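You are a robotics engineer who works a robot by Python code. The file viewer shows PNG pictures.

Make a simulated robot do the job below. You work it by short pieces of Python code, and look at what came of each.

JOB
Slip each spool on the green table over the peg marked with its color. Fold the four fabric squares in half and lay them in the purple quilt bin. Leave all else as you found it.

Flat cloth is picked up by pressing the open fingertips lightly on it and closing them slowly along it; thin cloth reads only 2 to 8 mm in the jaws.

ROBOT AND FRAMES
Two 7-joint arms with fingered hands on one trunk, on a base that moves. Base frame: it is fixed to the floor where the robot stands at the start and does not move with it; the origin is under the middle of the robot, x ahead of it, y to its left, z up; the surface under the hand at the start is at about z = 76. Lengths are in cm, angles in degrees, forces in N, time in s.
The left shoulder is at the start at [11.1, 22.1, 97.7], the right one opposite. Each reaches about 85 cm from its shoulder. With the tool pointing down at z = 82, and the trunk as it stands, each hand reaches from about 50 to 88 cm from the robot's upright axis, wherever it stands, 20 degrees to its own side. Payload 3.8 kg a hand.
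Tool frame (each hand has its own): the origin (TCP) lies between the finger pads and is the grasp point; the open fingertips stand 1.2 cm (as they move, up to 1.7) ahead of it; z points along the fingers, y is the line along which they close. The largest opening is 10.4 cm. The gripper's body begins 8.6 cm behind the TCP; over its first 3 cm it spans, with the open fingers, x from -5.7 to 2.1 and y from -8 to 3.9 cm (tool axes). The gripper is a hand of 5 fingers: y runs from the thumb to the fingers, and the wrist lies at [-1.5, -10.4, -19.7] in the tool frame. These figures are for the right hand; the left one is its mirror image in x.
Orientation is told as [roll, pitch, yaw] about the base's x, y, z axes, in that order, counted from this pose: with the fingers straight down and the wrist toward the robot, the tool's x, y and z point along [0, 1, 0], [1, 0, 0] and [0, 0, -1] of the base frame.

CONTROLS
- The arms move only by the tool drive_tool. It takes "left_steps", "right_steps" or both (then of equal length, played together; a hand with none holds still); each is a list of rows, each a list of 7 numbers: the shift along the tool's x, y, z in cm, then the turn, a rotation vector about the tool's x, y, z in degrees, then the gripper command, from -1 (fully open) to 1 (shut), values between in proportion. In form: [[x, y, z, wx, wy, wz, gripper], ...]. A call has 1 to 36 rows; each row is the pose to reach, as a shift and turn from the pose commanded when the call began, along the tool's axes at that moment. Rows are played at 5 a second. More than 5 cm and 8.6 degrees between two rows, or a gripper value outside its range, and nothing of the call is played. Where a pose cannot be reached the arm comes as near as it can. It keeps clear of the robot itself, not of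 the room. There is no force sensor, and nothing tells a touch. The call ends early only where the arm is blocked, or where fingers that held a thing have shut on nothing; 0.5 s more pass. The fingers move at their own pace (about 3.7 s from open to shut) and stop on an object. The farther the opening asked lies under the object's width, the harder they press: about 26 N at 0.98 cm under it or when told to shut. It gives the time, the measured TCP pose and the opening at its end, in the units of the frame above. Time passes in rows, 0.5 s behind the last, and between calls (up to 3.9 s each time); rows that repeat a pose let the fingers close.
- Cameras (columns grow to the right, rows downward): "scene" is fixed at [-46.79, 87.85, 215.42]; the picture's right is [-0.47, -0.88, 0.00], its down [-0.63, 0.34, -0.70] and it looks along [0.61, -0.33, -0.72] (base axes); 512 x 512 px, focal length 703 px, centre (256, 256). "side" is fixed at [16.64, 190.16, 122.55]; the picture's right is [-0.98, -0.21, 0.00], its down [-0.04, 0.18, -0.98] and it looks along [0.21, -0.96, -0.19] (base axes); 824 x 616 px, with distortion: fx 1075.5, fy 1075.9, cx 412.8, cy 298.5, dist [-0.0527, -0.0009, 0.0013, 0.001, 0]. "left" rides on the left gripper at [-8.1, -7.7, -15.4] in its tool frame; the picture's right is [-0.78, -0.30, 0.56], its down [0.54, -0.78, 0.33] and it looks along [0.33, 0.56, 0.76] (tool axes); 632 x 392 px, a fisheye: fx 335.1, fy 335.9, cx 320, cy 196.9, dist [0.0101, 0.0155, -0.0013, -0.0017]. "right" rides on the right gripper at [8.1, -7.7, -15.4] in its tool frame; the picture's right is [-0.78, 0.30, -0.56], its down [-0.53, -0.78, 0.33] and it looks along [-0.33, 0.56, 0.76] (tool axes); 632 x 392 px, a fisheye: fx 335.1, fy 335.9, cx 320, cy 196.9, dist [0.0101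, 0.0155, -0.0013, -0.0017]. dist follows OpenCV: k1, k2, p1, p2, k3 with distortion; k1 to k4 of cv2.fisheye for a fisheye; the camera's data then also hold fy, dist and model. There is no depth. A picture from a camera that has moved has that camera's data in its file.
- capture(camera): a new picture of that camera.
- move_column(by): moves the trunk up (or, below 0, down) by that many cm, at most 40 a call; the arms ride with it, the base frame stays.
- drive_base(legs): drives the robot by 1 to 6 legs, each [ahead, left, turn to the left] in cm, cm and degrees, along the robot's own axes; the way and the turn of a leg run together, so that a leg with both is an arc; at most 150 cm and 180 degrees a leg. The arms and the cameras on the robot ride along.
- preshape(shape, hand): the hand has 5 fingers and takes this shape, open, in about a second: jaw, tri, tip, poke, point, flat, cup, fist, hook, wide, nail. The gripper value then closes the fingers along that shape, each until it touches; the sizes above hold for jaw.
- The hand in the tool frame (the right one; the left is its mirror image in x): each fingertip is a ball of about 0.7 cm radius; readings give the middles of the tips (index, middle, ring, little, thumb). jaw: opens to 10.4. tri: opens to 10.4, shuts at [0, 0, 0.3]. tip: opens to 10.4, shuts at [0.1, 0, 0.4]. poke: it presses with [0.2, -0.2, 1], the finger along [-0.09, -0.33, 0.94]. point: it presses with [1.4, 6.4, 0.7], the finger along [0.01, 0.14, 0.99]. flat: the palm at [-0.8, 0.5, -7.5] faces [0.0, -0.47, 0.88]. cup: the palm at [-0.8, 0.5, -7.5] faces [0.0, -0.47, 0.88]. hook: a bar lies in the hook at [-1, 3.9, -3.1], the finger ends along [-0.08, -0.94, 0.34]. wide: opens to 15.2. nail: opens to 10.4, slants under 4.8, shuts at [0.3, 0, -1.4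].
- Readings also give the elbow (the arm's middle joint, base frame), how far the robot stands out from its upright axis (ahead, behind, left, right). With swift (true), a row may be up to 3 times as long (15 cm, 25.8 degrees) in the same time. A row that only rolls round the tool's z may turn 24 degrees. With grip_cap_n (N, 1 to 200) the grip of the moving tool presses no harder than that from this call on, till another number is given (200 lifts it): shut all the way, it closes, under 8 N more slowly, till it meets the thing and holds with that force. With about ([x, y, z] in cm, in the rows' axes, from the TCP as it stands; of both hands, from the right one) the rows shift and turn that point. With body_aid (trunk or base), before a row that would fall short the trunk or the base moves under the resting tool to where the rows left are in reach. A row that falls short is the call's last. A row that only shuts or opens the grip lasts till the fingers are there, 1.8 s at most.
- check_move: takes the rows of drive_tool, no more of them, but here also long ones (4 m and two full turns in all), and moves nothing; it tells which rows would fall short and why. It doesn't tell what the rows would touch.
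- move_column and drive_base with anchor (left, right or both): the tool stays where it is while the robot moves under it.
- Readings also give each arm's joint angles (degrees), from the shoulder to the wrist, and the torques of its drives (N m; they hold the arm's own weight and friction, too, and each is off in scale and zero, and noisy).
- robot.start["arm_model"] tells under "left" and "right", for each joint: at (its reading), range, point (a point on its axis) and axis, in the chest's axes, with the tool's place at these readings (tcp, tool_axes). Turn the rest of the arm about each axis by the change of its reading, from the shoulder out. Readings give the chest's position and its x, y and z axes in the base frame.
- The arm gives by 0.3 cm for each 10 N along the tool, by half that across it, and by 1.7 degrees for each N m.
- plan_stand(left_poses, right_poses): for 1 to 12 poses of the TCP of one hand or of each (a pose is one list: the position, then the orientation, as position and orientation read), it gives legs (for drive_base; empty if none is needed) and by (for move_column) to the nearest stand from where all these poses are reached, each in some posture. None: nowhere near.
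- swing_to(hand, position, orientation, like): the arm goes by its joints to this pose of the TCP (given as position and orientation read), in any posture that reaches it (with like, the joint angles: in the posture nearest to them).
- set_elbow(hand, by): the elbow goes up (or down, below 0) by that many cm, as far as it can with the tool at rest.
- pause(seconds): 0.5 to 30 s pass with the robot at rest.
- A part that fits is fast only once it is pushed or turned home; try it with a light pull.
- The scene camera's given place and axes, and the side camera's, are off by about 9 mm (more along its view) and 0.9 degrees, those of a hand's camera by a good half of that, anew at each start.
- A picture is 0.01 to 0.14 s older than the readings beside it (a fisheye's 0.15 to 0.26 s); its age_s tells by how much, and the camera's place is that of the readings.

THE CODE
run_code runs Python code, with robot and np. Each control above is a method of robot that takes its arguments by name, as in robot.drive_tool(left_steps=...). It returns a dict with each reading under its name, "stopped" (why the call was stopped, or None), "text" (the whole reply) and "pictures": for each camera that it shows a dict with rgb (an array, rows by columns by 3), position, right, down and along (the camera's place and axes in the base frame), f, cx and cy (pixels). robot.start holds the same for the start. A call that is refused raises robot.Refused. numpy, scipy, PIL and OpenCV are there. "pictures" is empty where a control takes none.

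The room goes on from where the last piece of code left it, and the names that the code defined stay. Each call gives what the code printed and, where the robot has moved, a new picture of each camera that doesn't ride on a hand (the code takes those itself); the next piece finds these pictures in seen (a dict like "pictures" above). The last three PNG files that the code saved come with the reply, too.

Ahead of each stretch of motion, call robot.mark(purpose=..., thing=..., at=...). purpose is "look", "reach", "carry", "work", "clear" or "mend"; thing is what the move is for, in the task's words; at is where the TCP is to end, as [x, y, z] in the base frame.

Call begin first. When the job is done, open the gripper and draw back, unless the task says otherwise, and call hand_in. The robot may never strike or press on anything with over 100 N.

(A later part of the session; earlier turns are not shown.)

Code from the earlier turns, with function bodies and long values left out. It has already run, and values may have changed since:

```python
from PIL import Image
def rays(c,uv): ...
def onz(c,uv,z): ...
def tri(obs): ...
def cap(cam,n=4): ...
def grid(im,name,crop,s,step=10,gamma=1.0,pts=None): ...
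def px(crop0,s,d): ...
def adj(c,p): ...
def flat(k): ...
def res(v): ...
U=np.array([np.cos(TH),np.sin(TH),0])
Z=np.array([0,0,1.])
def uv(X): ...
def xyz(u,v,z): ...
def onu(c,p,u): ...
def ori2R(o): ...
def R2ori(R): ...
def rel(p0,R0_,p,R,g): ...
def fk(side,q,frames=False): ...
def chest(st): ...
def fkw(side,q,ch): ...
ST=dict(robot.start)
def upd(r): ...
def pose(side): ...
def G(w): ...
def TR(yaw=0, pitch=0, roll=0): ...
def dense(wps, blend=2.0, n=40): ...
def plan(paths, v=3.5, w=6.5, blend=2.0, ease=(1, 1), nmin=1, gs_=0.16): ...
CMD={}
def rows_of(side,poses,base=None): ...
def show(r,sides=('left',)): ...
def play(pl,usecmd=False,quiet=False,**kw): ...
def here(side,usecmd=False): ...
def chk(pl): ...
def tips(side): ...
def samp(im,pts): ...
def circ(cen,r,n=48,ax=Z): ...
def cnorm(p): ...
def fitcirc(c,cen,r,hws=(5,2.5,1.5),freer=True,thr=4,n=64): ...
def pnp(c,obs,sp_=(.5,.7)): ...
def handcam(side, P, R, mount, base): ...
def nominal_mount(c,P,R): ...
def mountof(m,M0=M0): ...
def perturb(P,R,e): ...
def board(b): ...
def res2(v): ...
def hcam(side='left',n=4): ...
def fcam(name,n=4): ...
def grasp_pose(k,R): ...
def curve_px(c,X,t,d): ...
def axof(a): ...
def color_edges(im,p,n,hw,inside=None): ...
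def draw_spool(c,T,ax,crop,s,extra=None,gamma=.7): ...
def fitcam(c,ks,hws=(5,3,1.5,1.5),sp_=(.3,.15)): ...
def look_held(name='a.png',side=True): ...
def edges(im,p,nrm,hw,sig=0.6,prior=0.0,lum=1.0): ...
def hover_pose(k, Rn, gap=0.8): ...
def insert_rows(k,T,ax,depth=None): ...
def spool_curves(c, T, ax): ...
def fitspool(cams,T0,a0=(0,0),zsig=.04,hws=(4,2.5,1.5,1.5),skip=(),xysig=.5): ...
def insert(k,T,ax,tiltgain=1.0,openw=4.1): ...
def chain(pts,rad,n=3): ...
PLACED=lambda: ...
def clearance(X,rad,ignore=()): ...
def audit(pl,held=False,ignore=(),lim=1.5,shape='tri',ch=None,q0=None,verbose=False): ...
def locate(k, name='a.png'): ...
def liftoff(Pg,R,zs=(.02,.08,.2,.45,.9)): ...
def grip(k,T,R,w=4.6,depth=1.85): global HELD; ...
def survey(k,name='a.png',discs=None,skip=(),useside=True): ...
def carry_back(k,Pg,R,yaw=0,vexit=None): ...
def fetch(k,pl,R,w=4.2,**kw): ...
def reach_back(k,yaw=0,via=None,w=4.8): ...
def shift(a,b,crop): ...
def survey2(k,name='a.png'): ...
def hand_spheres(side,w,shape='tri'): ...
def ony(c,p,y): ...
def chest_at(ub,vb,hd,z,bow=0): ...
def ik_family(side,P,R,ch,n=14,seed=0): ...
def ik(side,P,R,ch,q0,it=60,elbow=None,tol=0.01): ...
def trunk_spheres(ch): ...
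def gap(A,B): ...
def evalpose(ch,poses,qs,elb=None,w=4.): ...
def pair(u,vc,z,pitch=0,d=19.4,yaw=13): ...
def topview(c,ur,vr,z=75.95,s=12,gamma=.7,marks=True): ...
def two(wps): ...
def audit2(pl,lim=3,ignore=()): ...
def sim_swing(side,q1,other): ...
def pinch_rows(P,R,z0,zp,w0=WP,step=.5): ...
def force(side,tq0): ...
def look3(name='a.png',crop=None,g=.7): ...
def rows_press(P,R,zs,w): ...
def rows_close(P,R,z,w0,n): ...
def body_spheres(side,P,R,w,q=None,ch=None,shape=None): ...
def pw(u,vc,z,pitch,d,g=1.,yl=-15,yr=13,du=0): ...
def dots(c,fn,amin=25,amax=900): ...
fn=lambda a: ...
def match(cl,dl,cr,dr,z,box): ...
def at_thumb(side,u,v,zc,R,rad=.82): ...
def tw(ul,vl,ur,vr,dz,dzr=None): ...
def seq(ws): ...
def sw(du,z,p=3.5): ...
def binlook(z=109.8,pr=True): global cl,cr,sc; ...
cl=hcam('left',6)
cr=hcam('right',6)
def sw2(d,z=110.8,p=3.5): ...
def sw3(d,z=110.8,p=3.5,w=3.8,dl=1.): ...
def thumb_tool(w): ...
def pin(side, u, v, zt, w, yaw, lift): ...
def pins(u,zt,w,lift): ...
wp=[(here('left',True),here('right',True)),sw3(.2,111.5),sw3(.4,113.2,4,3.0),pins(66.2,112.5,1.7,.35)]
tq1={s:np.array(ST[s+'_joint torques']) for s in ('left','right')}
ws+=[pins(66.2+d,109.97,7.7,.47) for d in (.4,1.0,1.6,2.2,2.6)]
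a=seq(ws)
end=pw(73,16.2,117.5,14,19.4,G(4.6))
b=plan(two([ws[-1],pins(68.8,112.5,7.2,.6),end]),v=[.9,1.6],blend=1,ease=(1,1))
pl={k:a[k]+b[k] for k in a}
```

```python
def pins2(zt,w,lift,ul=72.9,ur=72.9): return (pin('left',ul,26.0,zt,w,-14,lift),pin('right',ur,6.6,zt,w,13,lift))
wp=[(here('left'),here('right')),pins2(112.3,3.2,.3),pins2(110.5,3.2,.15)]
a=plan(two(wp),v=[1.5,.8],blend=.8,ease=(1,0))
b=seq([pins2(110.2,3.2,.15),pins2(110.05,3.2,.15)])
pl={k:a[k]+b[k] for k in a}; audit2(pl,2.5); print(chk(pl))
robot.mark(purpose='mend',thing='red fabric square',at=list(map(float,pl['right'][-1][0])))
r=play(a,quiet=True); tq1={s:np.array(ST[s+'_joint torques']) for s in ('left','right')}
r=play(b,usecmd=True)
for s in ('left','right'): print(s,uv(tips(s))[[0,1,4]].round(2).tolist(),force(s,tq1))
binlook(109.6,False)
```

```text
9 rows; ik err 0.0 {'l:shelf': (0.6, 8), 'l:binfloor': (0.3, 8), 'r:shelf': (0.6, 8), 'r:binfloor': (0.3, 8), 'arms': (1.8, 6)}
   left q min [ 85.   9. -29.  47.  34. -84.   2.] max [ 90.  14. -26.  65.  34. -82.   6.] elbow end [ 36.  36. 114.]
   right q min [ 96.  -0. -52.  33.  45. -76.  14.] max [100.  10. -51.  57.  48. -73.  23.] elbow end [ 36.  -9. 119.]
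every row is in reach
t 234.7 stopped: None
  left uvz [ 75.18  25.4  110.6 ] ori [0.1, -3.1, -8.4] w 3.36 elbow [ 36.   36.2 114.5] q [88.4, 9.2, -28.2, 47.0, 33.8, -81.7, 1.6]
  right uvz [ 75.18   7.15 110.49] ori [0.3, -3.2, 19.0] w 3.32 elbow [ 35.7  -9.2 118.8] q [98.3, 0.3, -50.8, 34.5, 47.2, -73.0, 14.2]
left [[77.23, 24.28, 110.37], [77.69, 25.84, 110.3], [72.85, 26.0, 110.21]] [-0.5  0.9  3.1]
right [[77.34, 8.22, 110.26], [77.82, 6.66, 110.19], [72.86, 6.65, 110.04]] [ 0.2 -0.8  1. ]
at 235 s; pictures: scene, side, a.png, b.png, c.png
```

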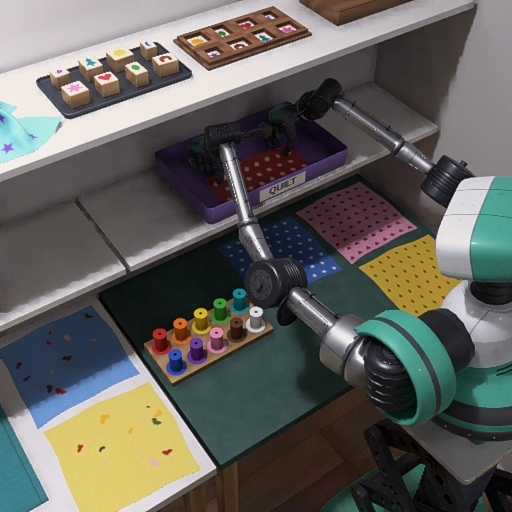

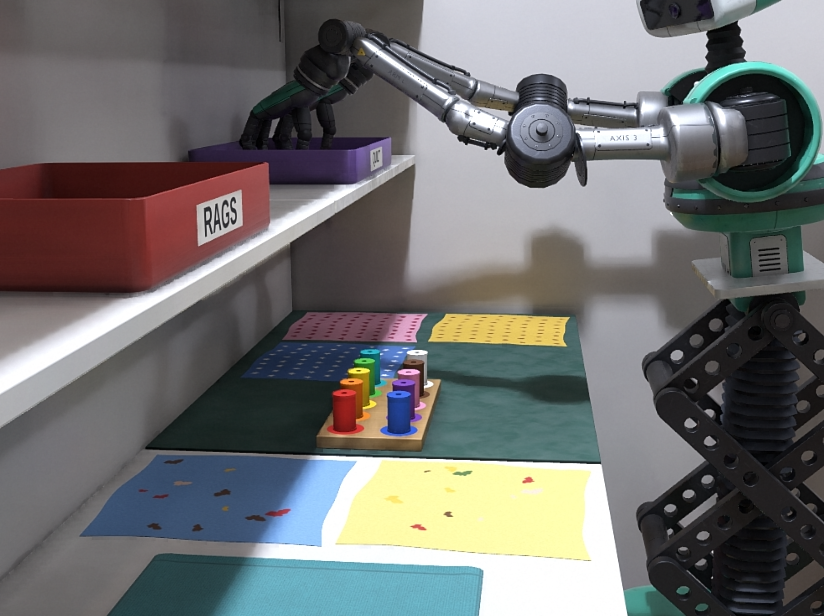

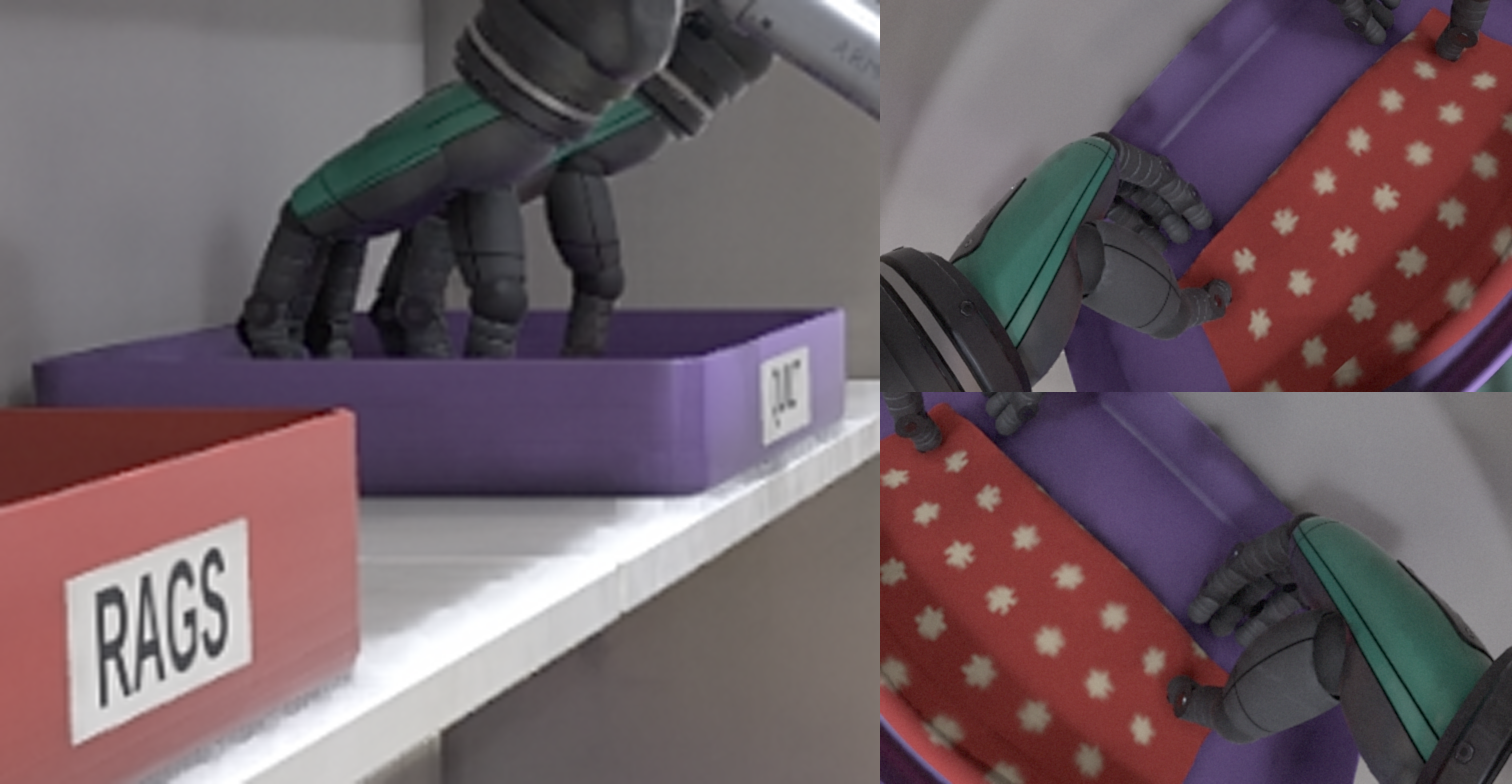

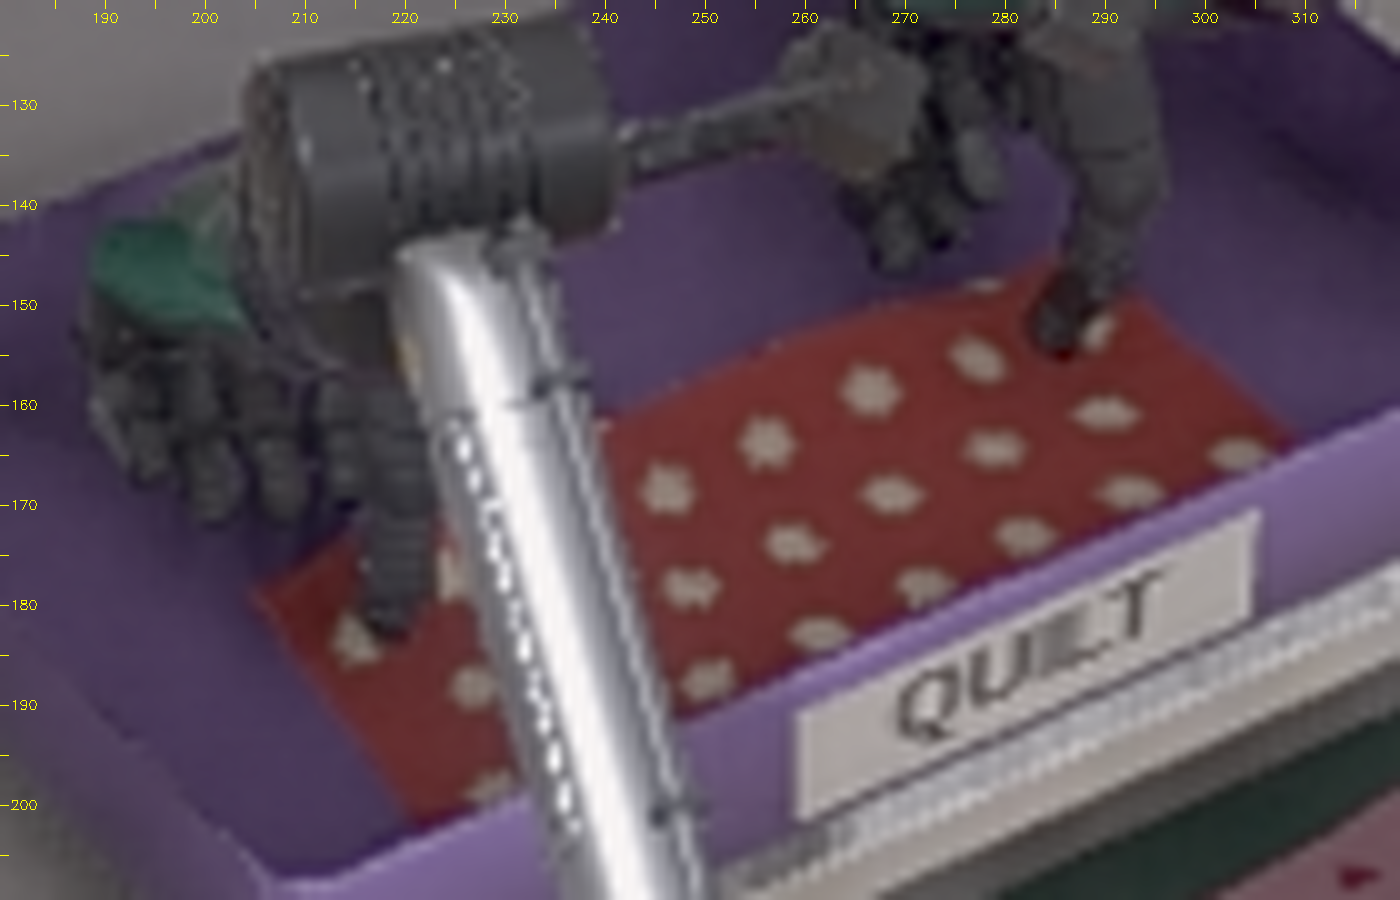

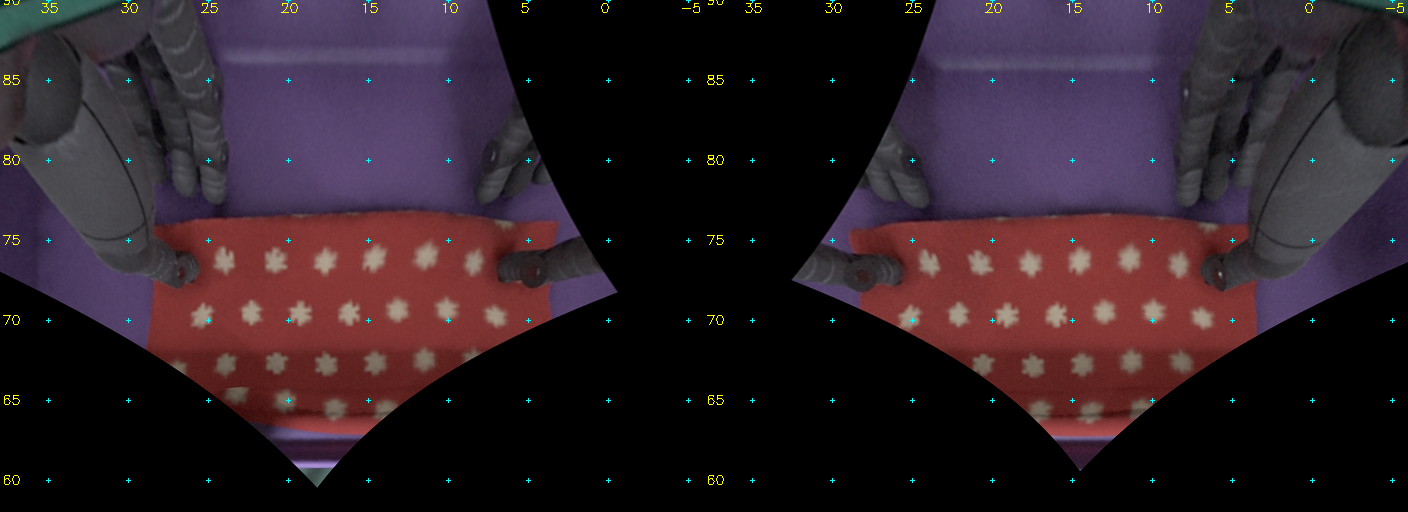

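```python
def pinp(side,u,v,zt,w,yaw,p,g=None):
    R=TR(yaw,p); return (xyz(u,v,zt)-R@thumb_tool(w),R,G(w) if g is None else g)
def pp(w,dz,g=None,du=0): return (pinp('left',72.9+du,26.0,110.07+dz,w,-14,2.6,g),pinp('right',72.9+du,6.6,109.95+dz,w,13,2.6,g))
r=play(seq([pp(2.75,0),pp(2.3,0),pp(1.85,.05),pp(1.4,.15)]),usecmd=True)
for s in ('left','right'): print(s,uv(tips(s))[[0,1,4]].round(2).tolist(),force(s,tq1))
binlook(109.6,False)
Image.fromarray(np.hstack([grid(cl['rgb'],None,(250,170,400,330),5,gamma=.6,step=0),grid(cr['rgb'],None,(240,170,390,330),5,gamma=.6,step=0)])).save('c.png')
```

```text
t 236.0 stopped: None
  left uvz [ 74.29  25.66 110.52] ori [-0.2, -2.4, -8.4] w 1.71 elbow [ 35.9  36.9 113.8] q [86.9, 10.4, -27.9, 50.7, 34.1, -84.1, 2.6]
  right uvz [ 74.32   6.92 110.35] ori [0.0, -2.8, 19.1] w 1.79 elbow [ 35.8 -10.4 117.9] q [96.5, 2.8, -51.0, 40.7, 46.7, -75.5, 16.4]
left [[75.43, 24.72, 110.31], [75.94, 26.34, 110.25], [73.35, 25.89, 110.36]] [-0.1  0.2  0.2]
right [[75.15, 7.74, 110.23], [75.98, 6.25, 110.16], [73.44, 6.79, 110.18]] [-0.1 -0.4  1. ]
at 236 s; pictures: scene, side, a.png, b.png, c.png
```

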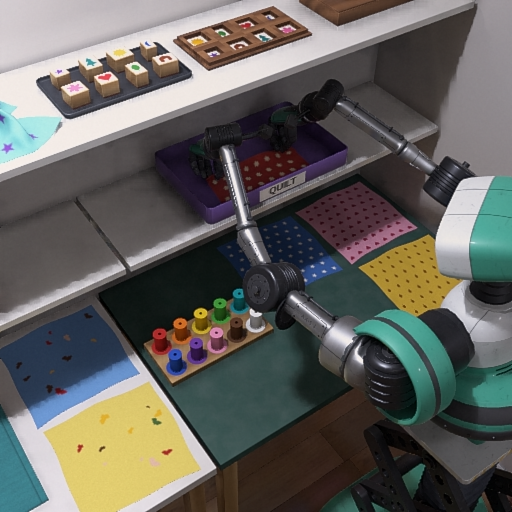

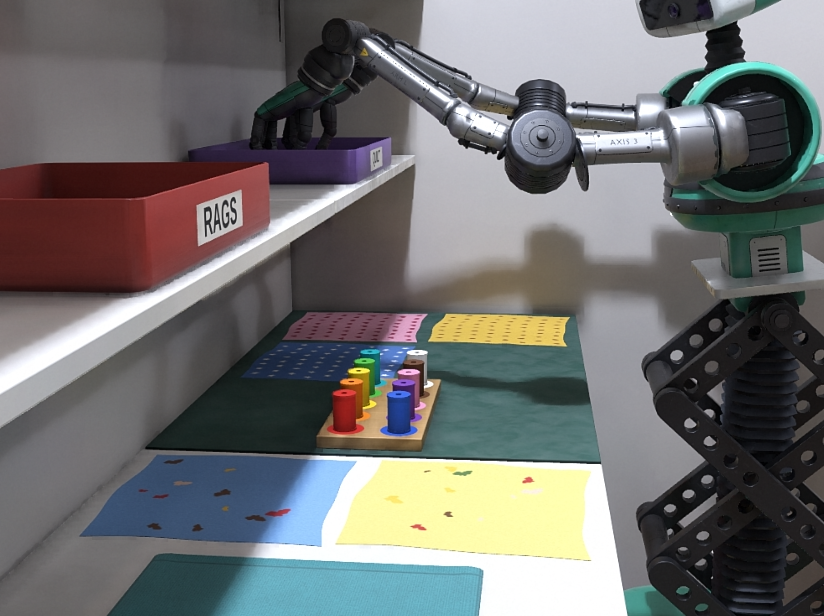

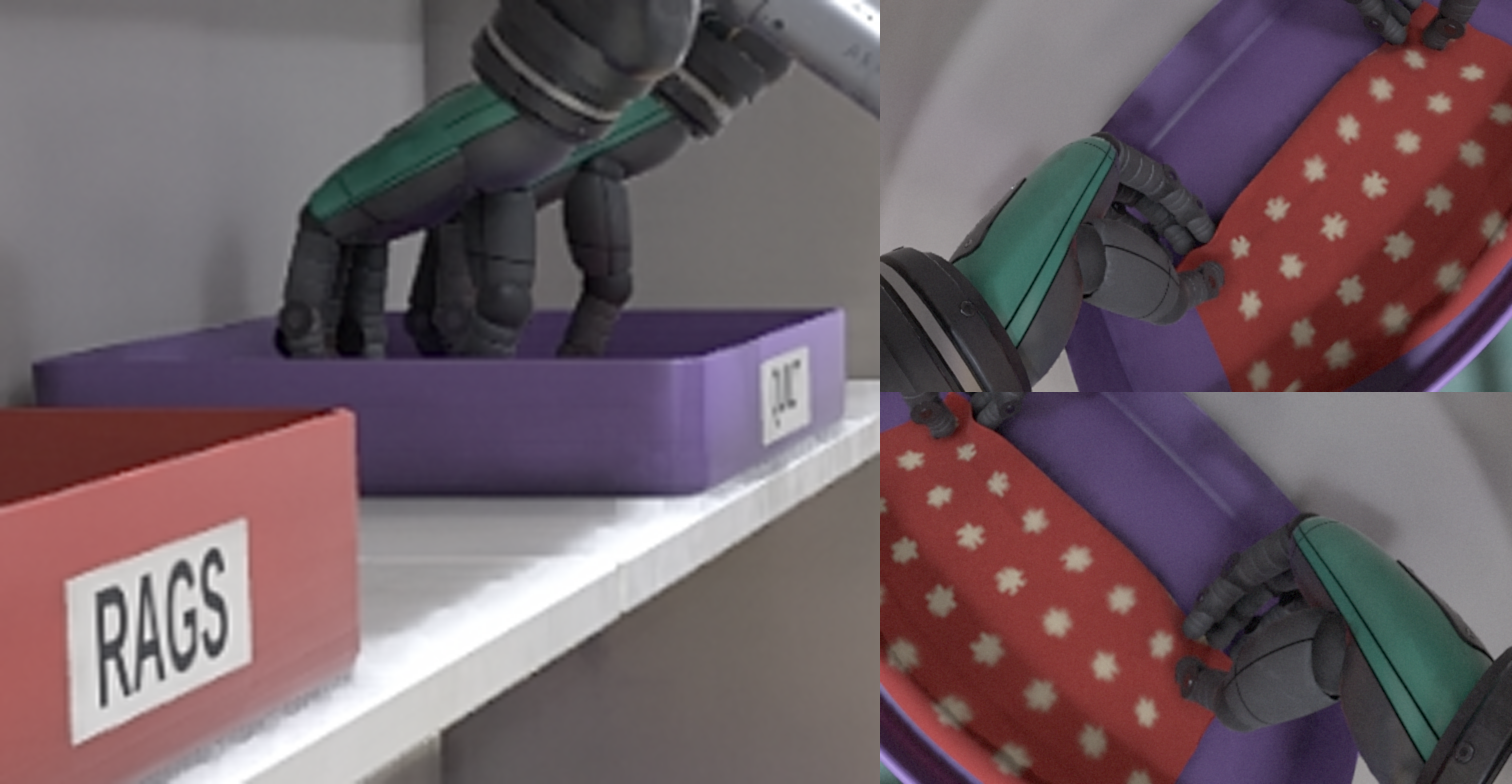

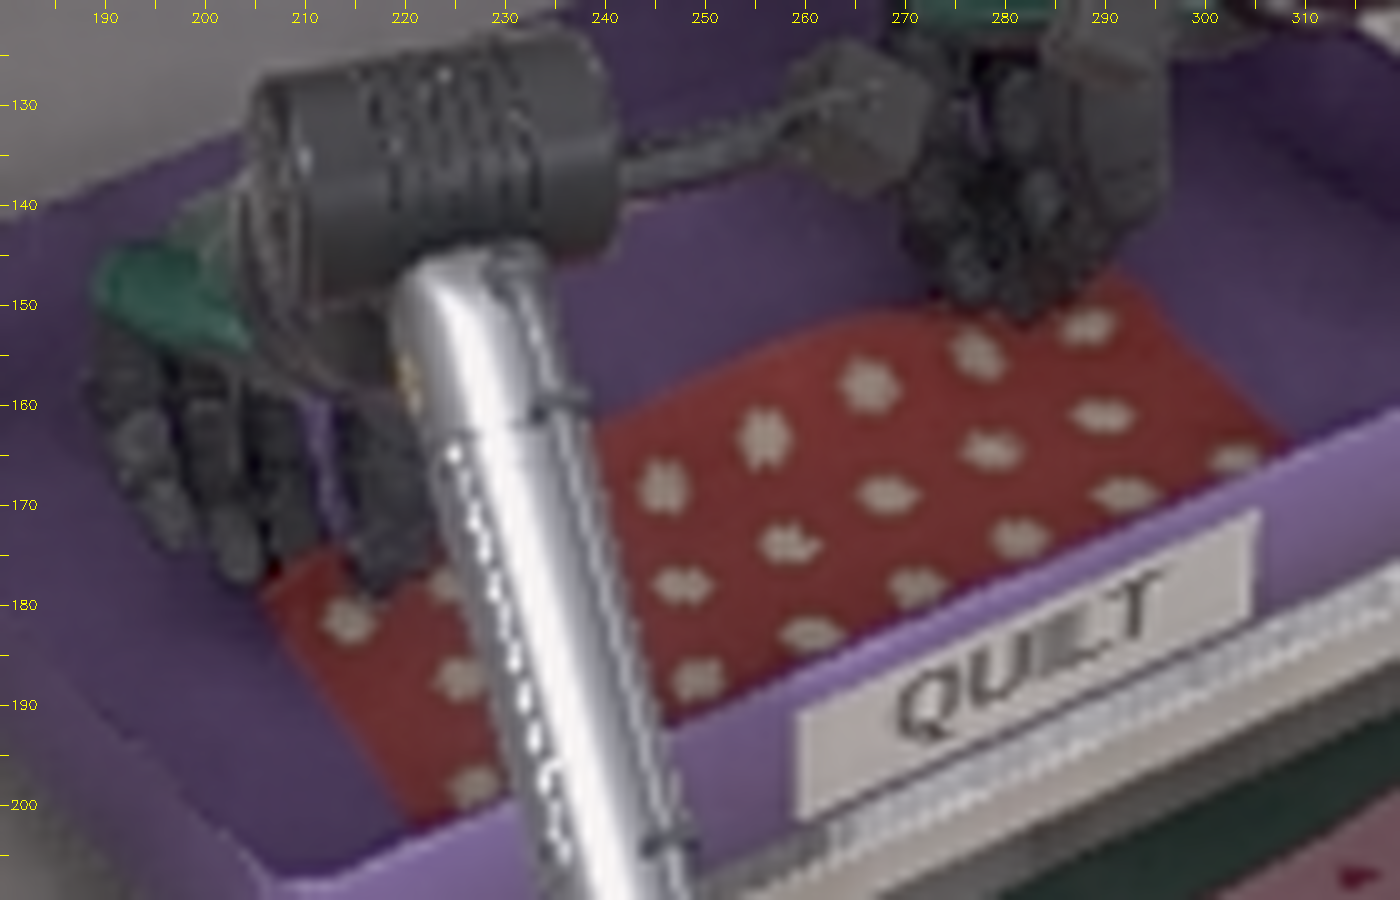

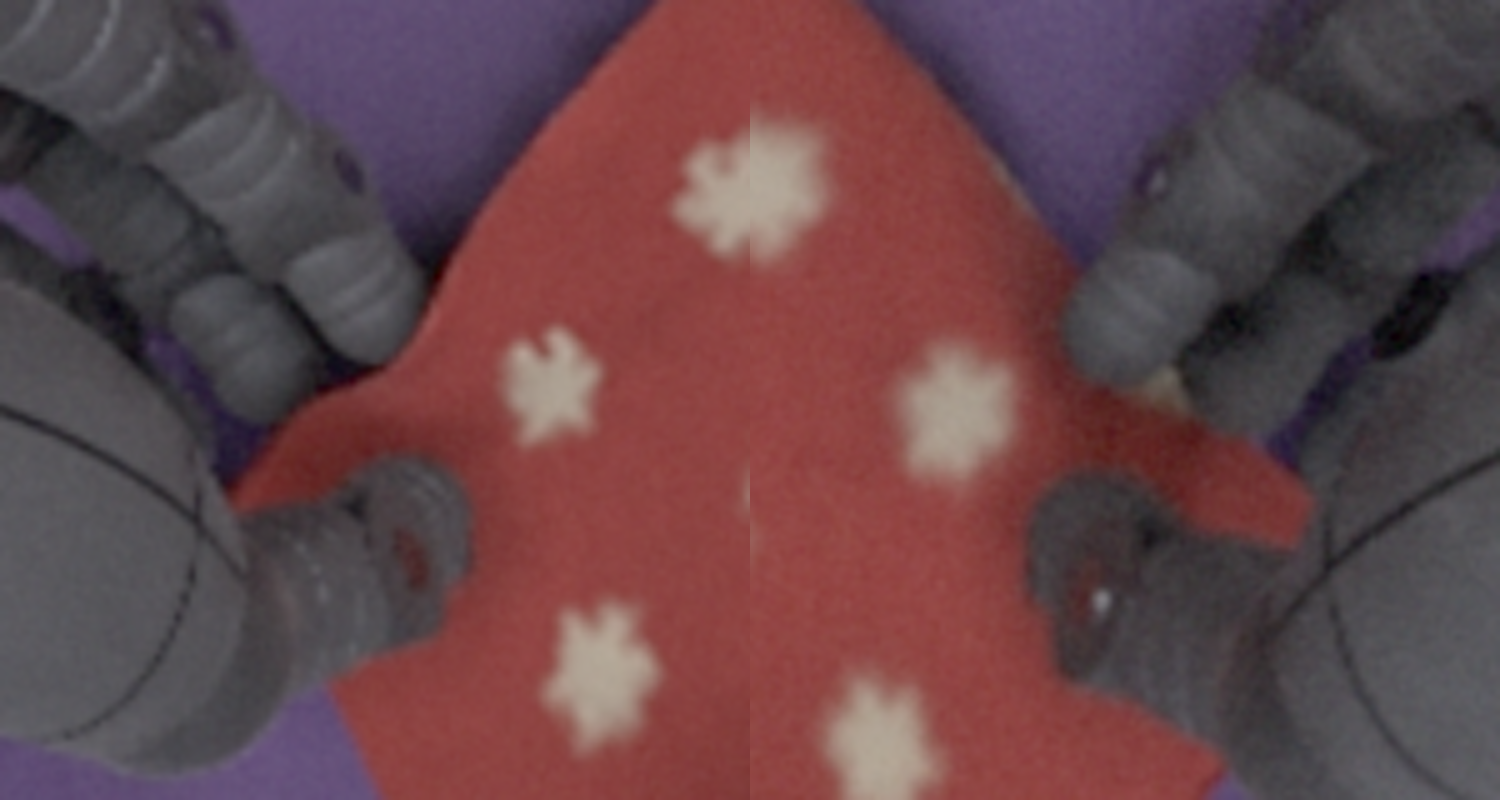

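```python
hold={s:(CMD[s][0].copy(),CMD[s][1]) for s in ('left','right')}
def hz(dz,g,du=0): return tuple((hold[s][0]+dz*Z+du*U,hold[s][1],g) for s in ('left','right'))
r=play(seq([hz(0,G(.7)),hz(.05,1.),hz(.05,1.),hz(.3,1.),hz(.9,1.,-.15),hz(1.7,1.,-.35),hz(2.5,1.,-.6)]),usecmd=True)
for s in ('left','right'): print(s,uv(tips(s))[[0,1,4]].round(2).tolist())
binlook(109.6,False)
Image.fromarray(np.hstack([grid(cl['rgb'],None,(250,170,400,330),5,gamma=.6,step=0),grid(cr['rgb'],None,(240,170,390,330),5,gamma=.6,step=0)])).save('c.png')
```

```text
time_s: 238.1
left_position: [70.59, 33.14, 113.06]
left_orientation: [-0.2, -2.4, -8.4]
left_grip_width: 0.69
left_shape: jaw
left_fingertips: [[-0.51, 0.84, 0.35], [1.16, 0.77, 0.2], [2.66, 0.61, 0.05], [4.37, 0.79, -1.24], [-0.08, -0.33, -0.02]]
left_joint angles: [89.4, 10.1, -27.5, 50.6, 34.3, -86.5, 2.8]
left_joint torques: [25.16, -0.12, 2.28, 7.24, -0.01, 0.88, 0.05]
left_elbow: [31.9, 40.3, 115.03]
right_position: [72.52, 14.62, 112.98]
right_orientation: [0.0, -2.8, 19.1]
right_grip_width: 0.0
right_shape: jaw
right_fingertips: [[0.61, 0.41, 0.4], [-1.14, 0.28, 0.31], [-2.72, 0.23, 0
t 238.1 stopped: stopped in row 7 (right hand): the held thing left the tool; the commanded pose is now the measured one
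  left uvz [ 73.67  25.58 113.06] ori [-0.2, -2.4, -8.4] w 0.69 elbow [ 35.9  36.7 115. ] q [89.4, 10.1, -27.5, 50.6, 34.3, -86.5, 2.8]
  right uvz [ 73.65   6.96 112.98] ori [0.0, -2.8, 19.1] w 0.0 elbow [ 35.7 -10.4 119.1] q [98.8, 2.6, -50.1, 40.9, 47.1, -78.0, 16.3]
left [[74.37, 24.87, 112.75], [74.71, 26.51, 112.89], [73.33, 25.58, 113.07]]
right [[73.93, 7.65, 112.6], [74.2, 5.92, 112.68], [73.18, 6.83, 112.76]]
at 238 s; pictures: scene, side, a.png, b.png, c.png
```

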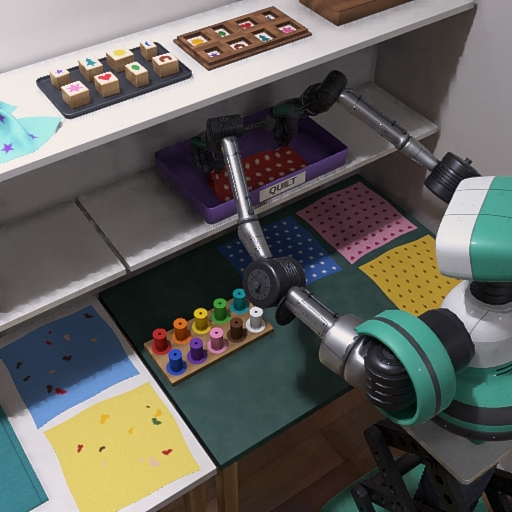

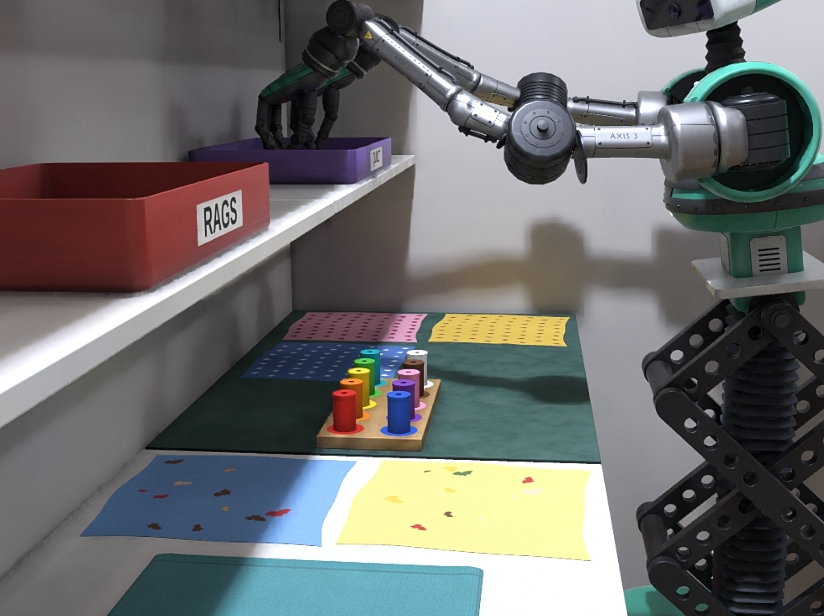

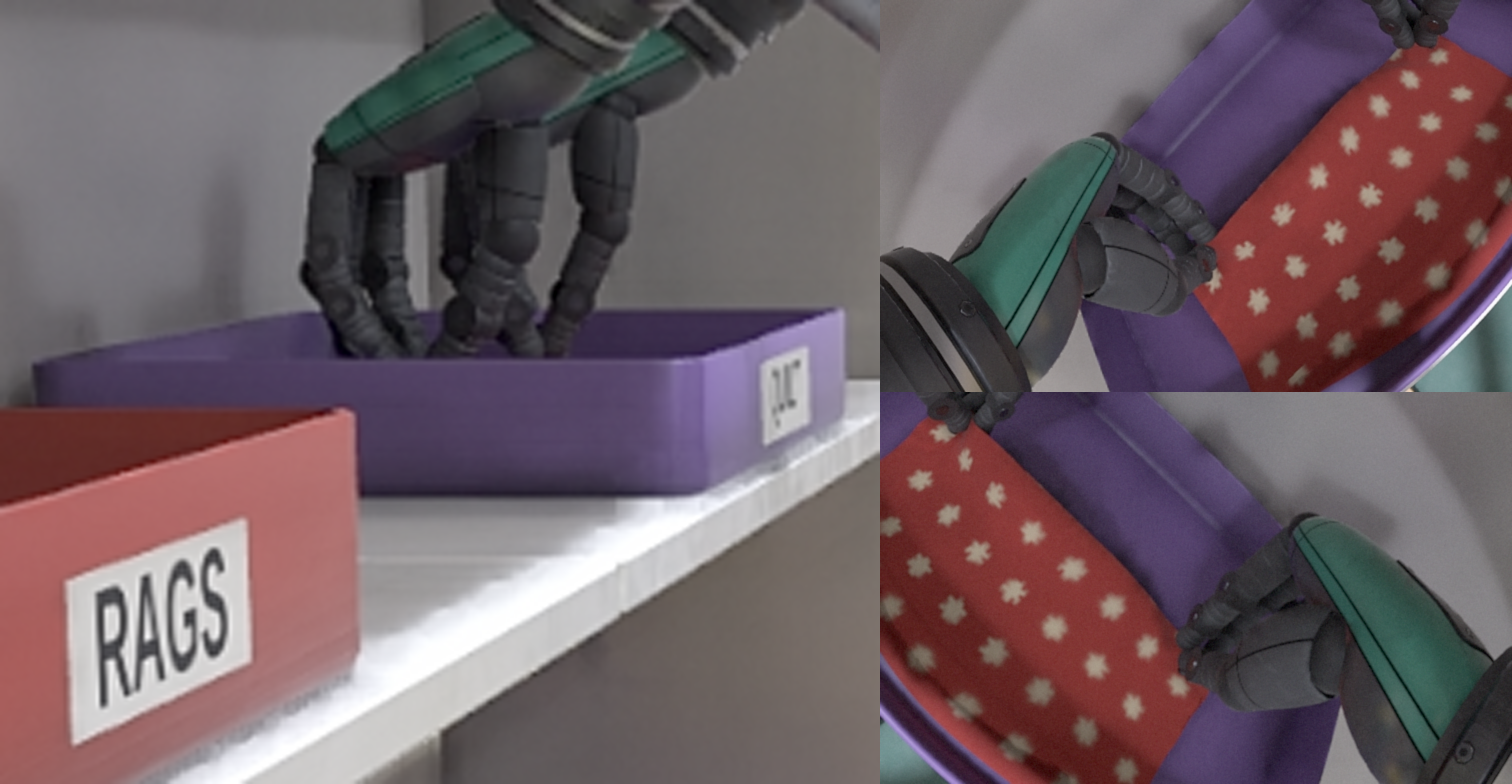

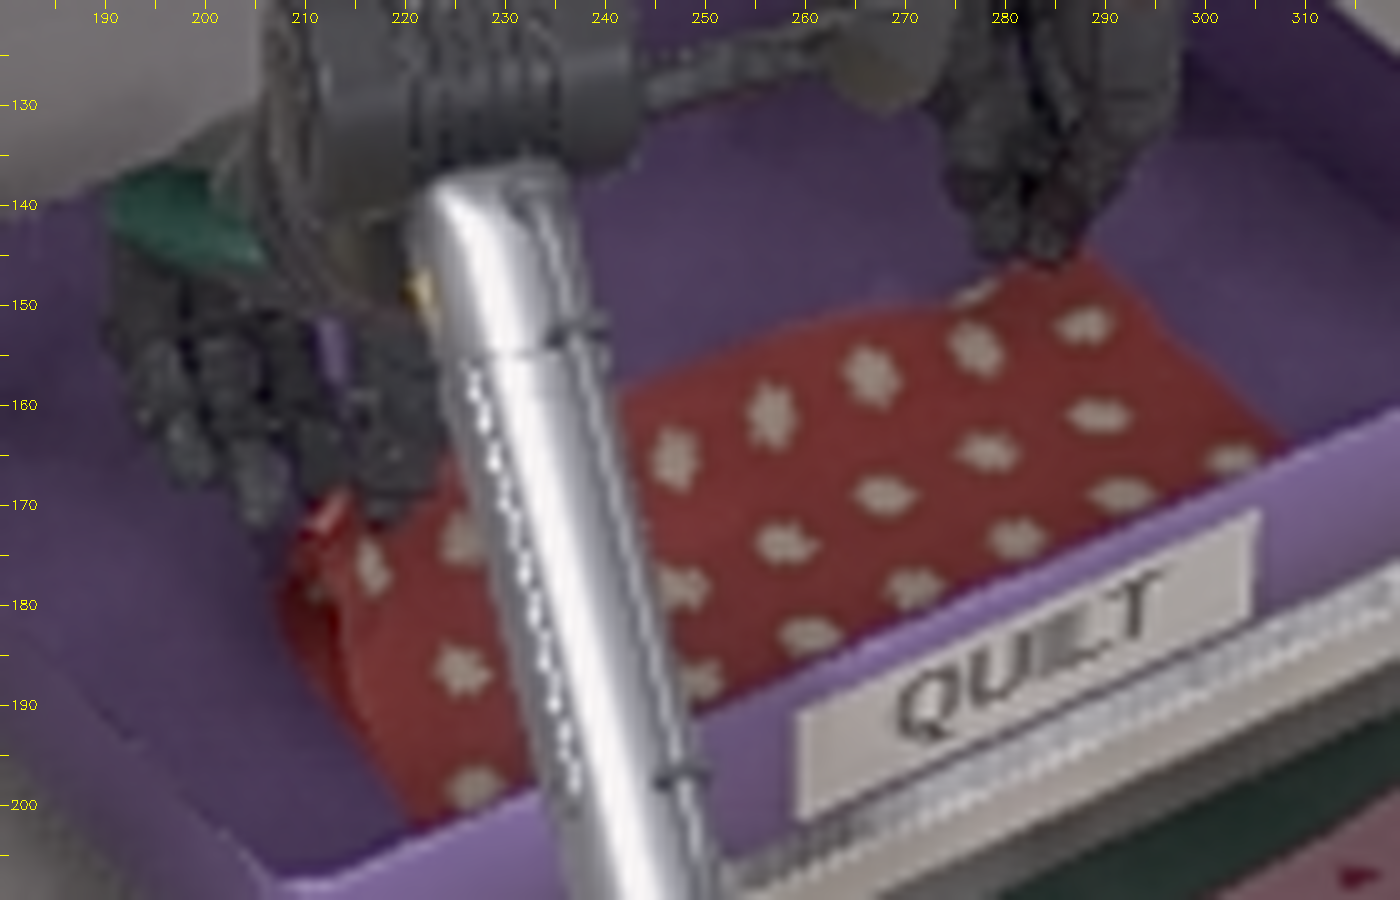

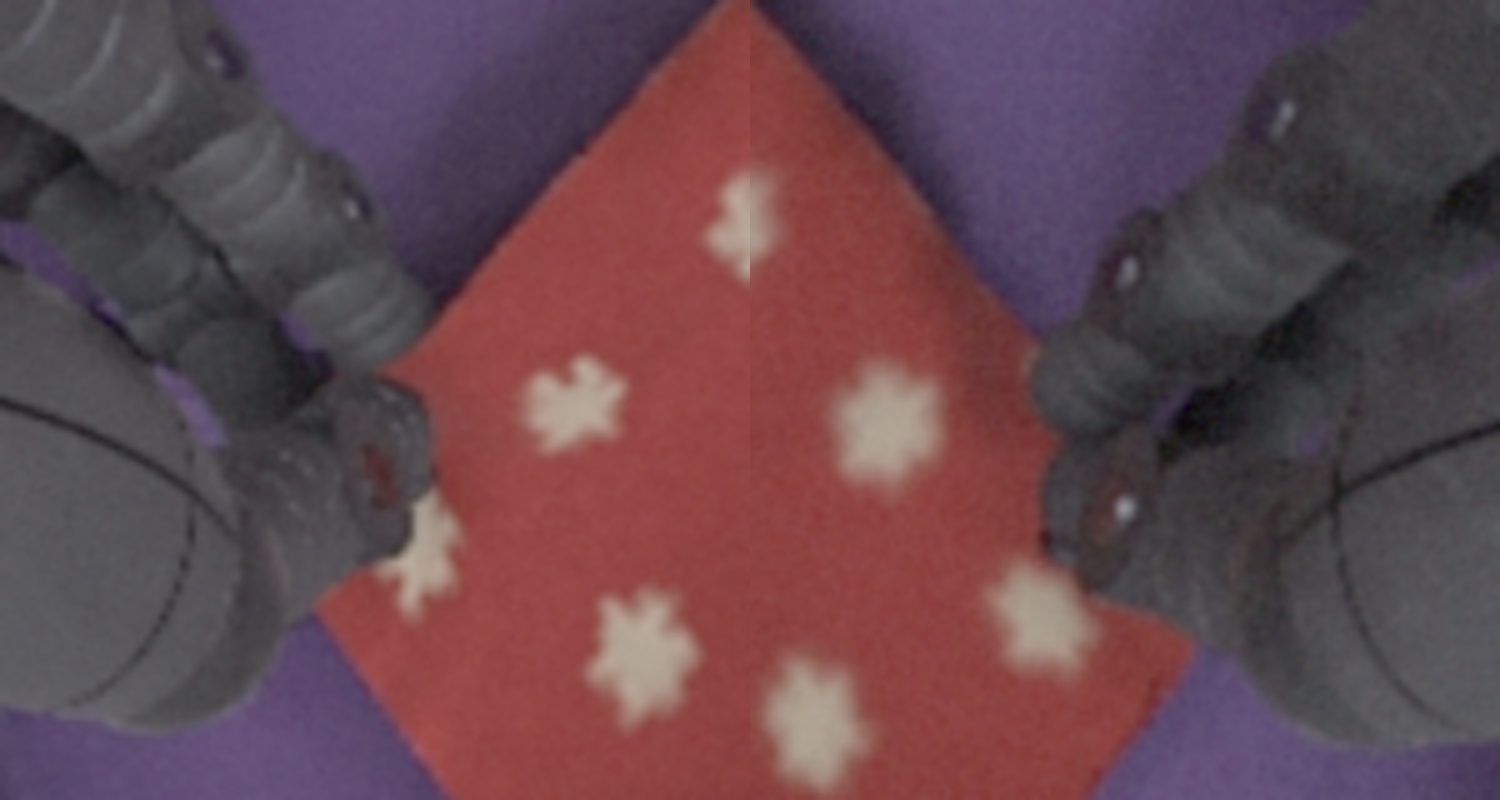

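```python
cl=hcam('left',6); cr=hcam('right',6)
M=match(cl,dots(cl,fn,10),cr,dots(cr,fn,10),110.2,(60,86,-3,34))
for m in M[np.lexsort((M[:,0],np.round(M[:,1]/6.2)))]: print(m.round(2))
grid(cl['rgb'],'a.png',(250,0,632,392),3,gamma=.6,step=10)
grid(cr['rgb'],'b.png',(0,0,400,392),3,gamma=.6,step=10)
Image.fromarray(np.hstack([topview(c,(58,84),(-2,34),z=109.3,s=20,gamma=.5) for c in (cl,cr)])).save('c.png')
```

```text
[ 70.24   6.89 109.02   1.7 ]
[ 72.96   5.39 109.5    1.4 ]
[ 73.46   8.39 109.71   1.5 ]
[ 70.65  13.17 109.11   1.7 ]
[ 70.69  10.01 109.02   1.6 ]
[ 73.43  14.64 110.45   1.3 ]
[ 73.59  11.53 110.19   1.4 ]
[ 70.46  19.37 109.25   1.6 ]
[ 70.46  16.28 109.19   1.6 ]
[ 72.8   20.8  111.14   1.3 ]
[ 73.07  17.74 110.74   1.4 ]
[ 70.49  25.48 109.61   1.4 ]
[ 70.61  22.45 109.3    1.5 ]
[ 72.62  26.42 111.44   1.  ]
[ 72.79  23.88 111.26   1.3 ]
at 238 s; pictures: a.png, b.png, c.png
```

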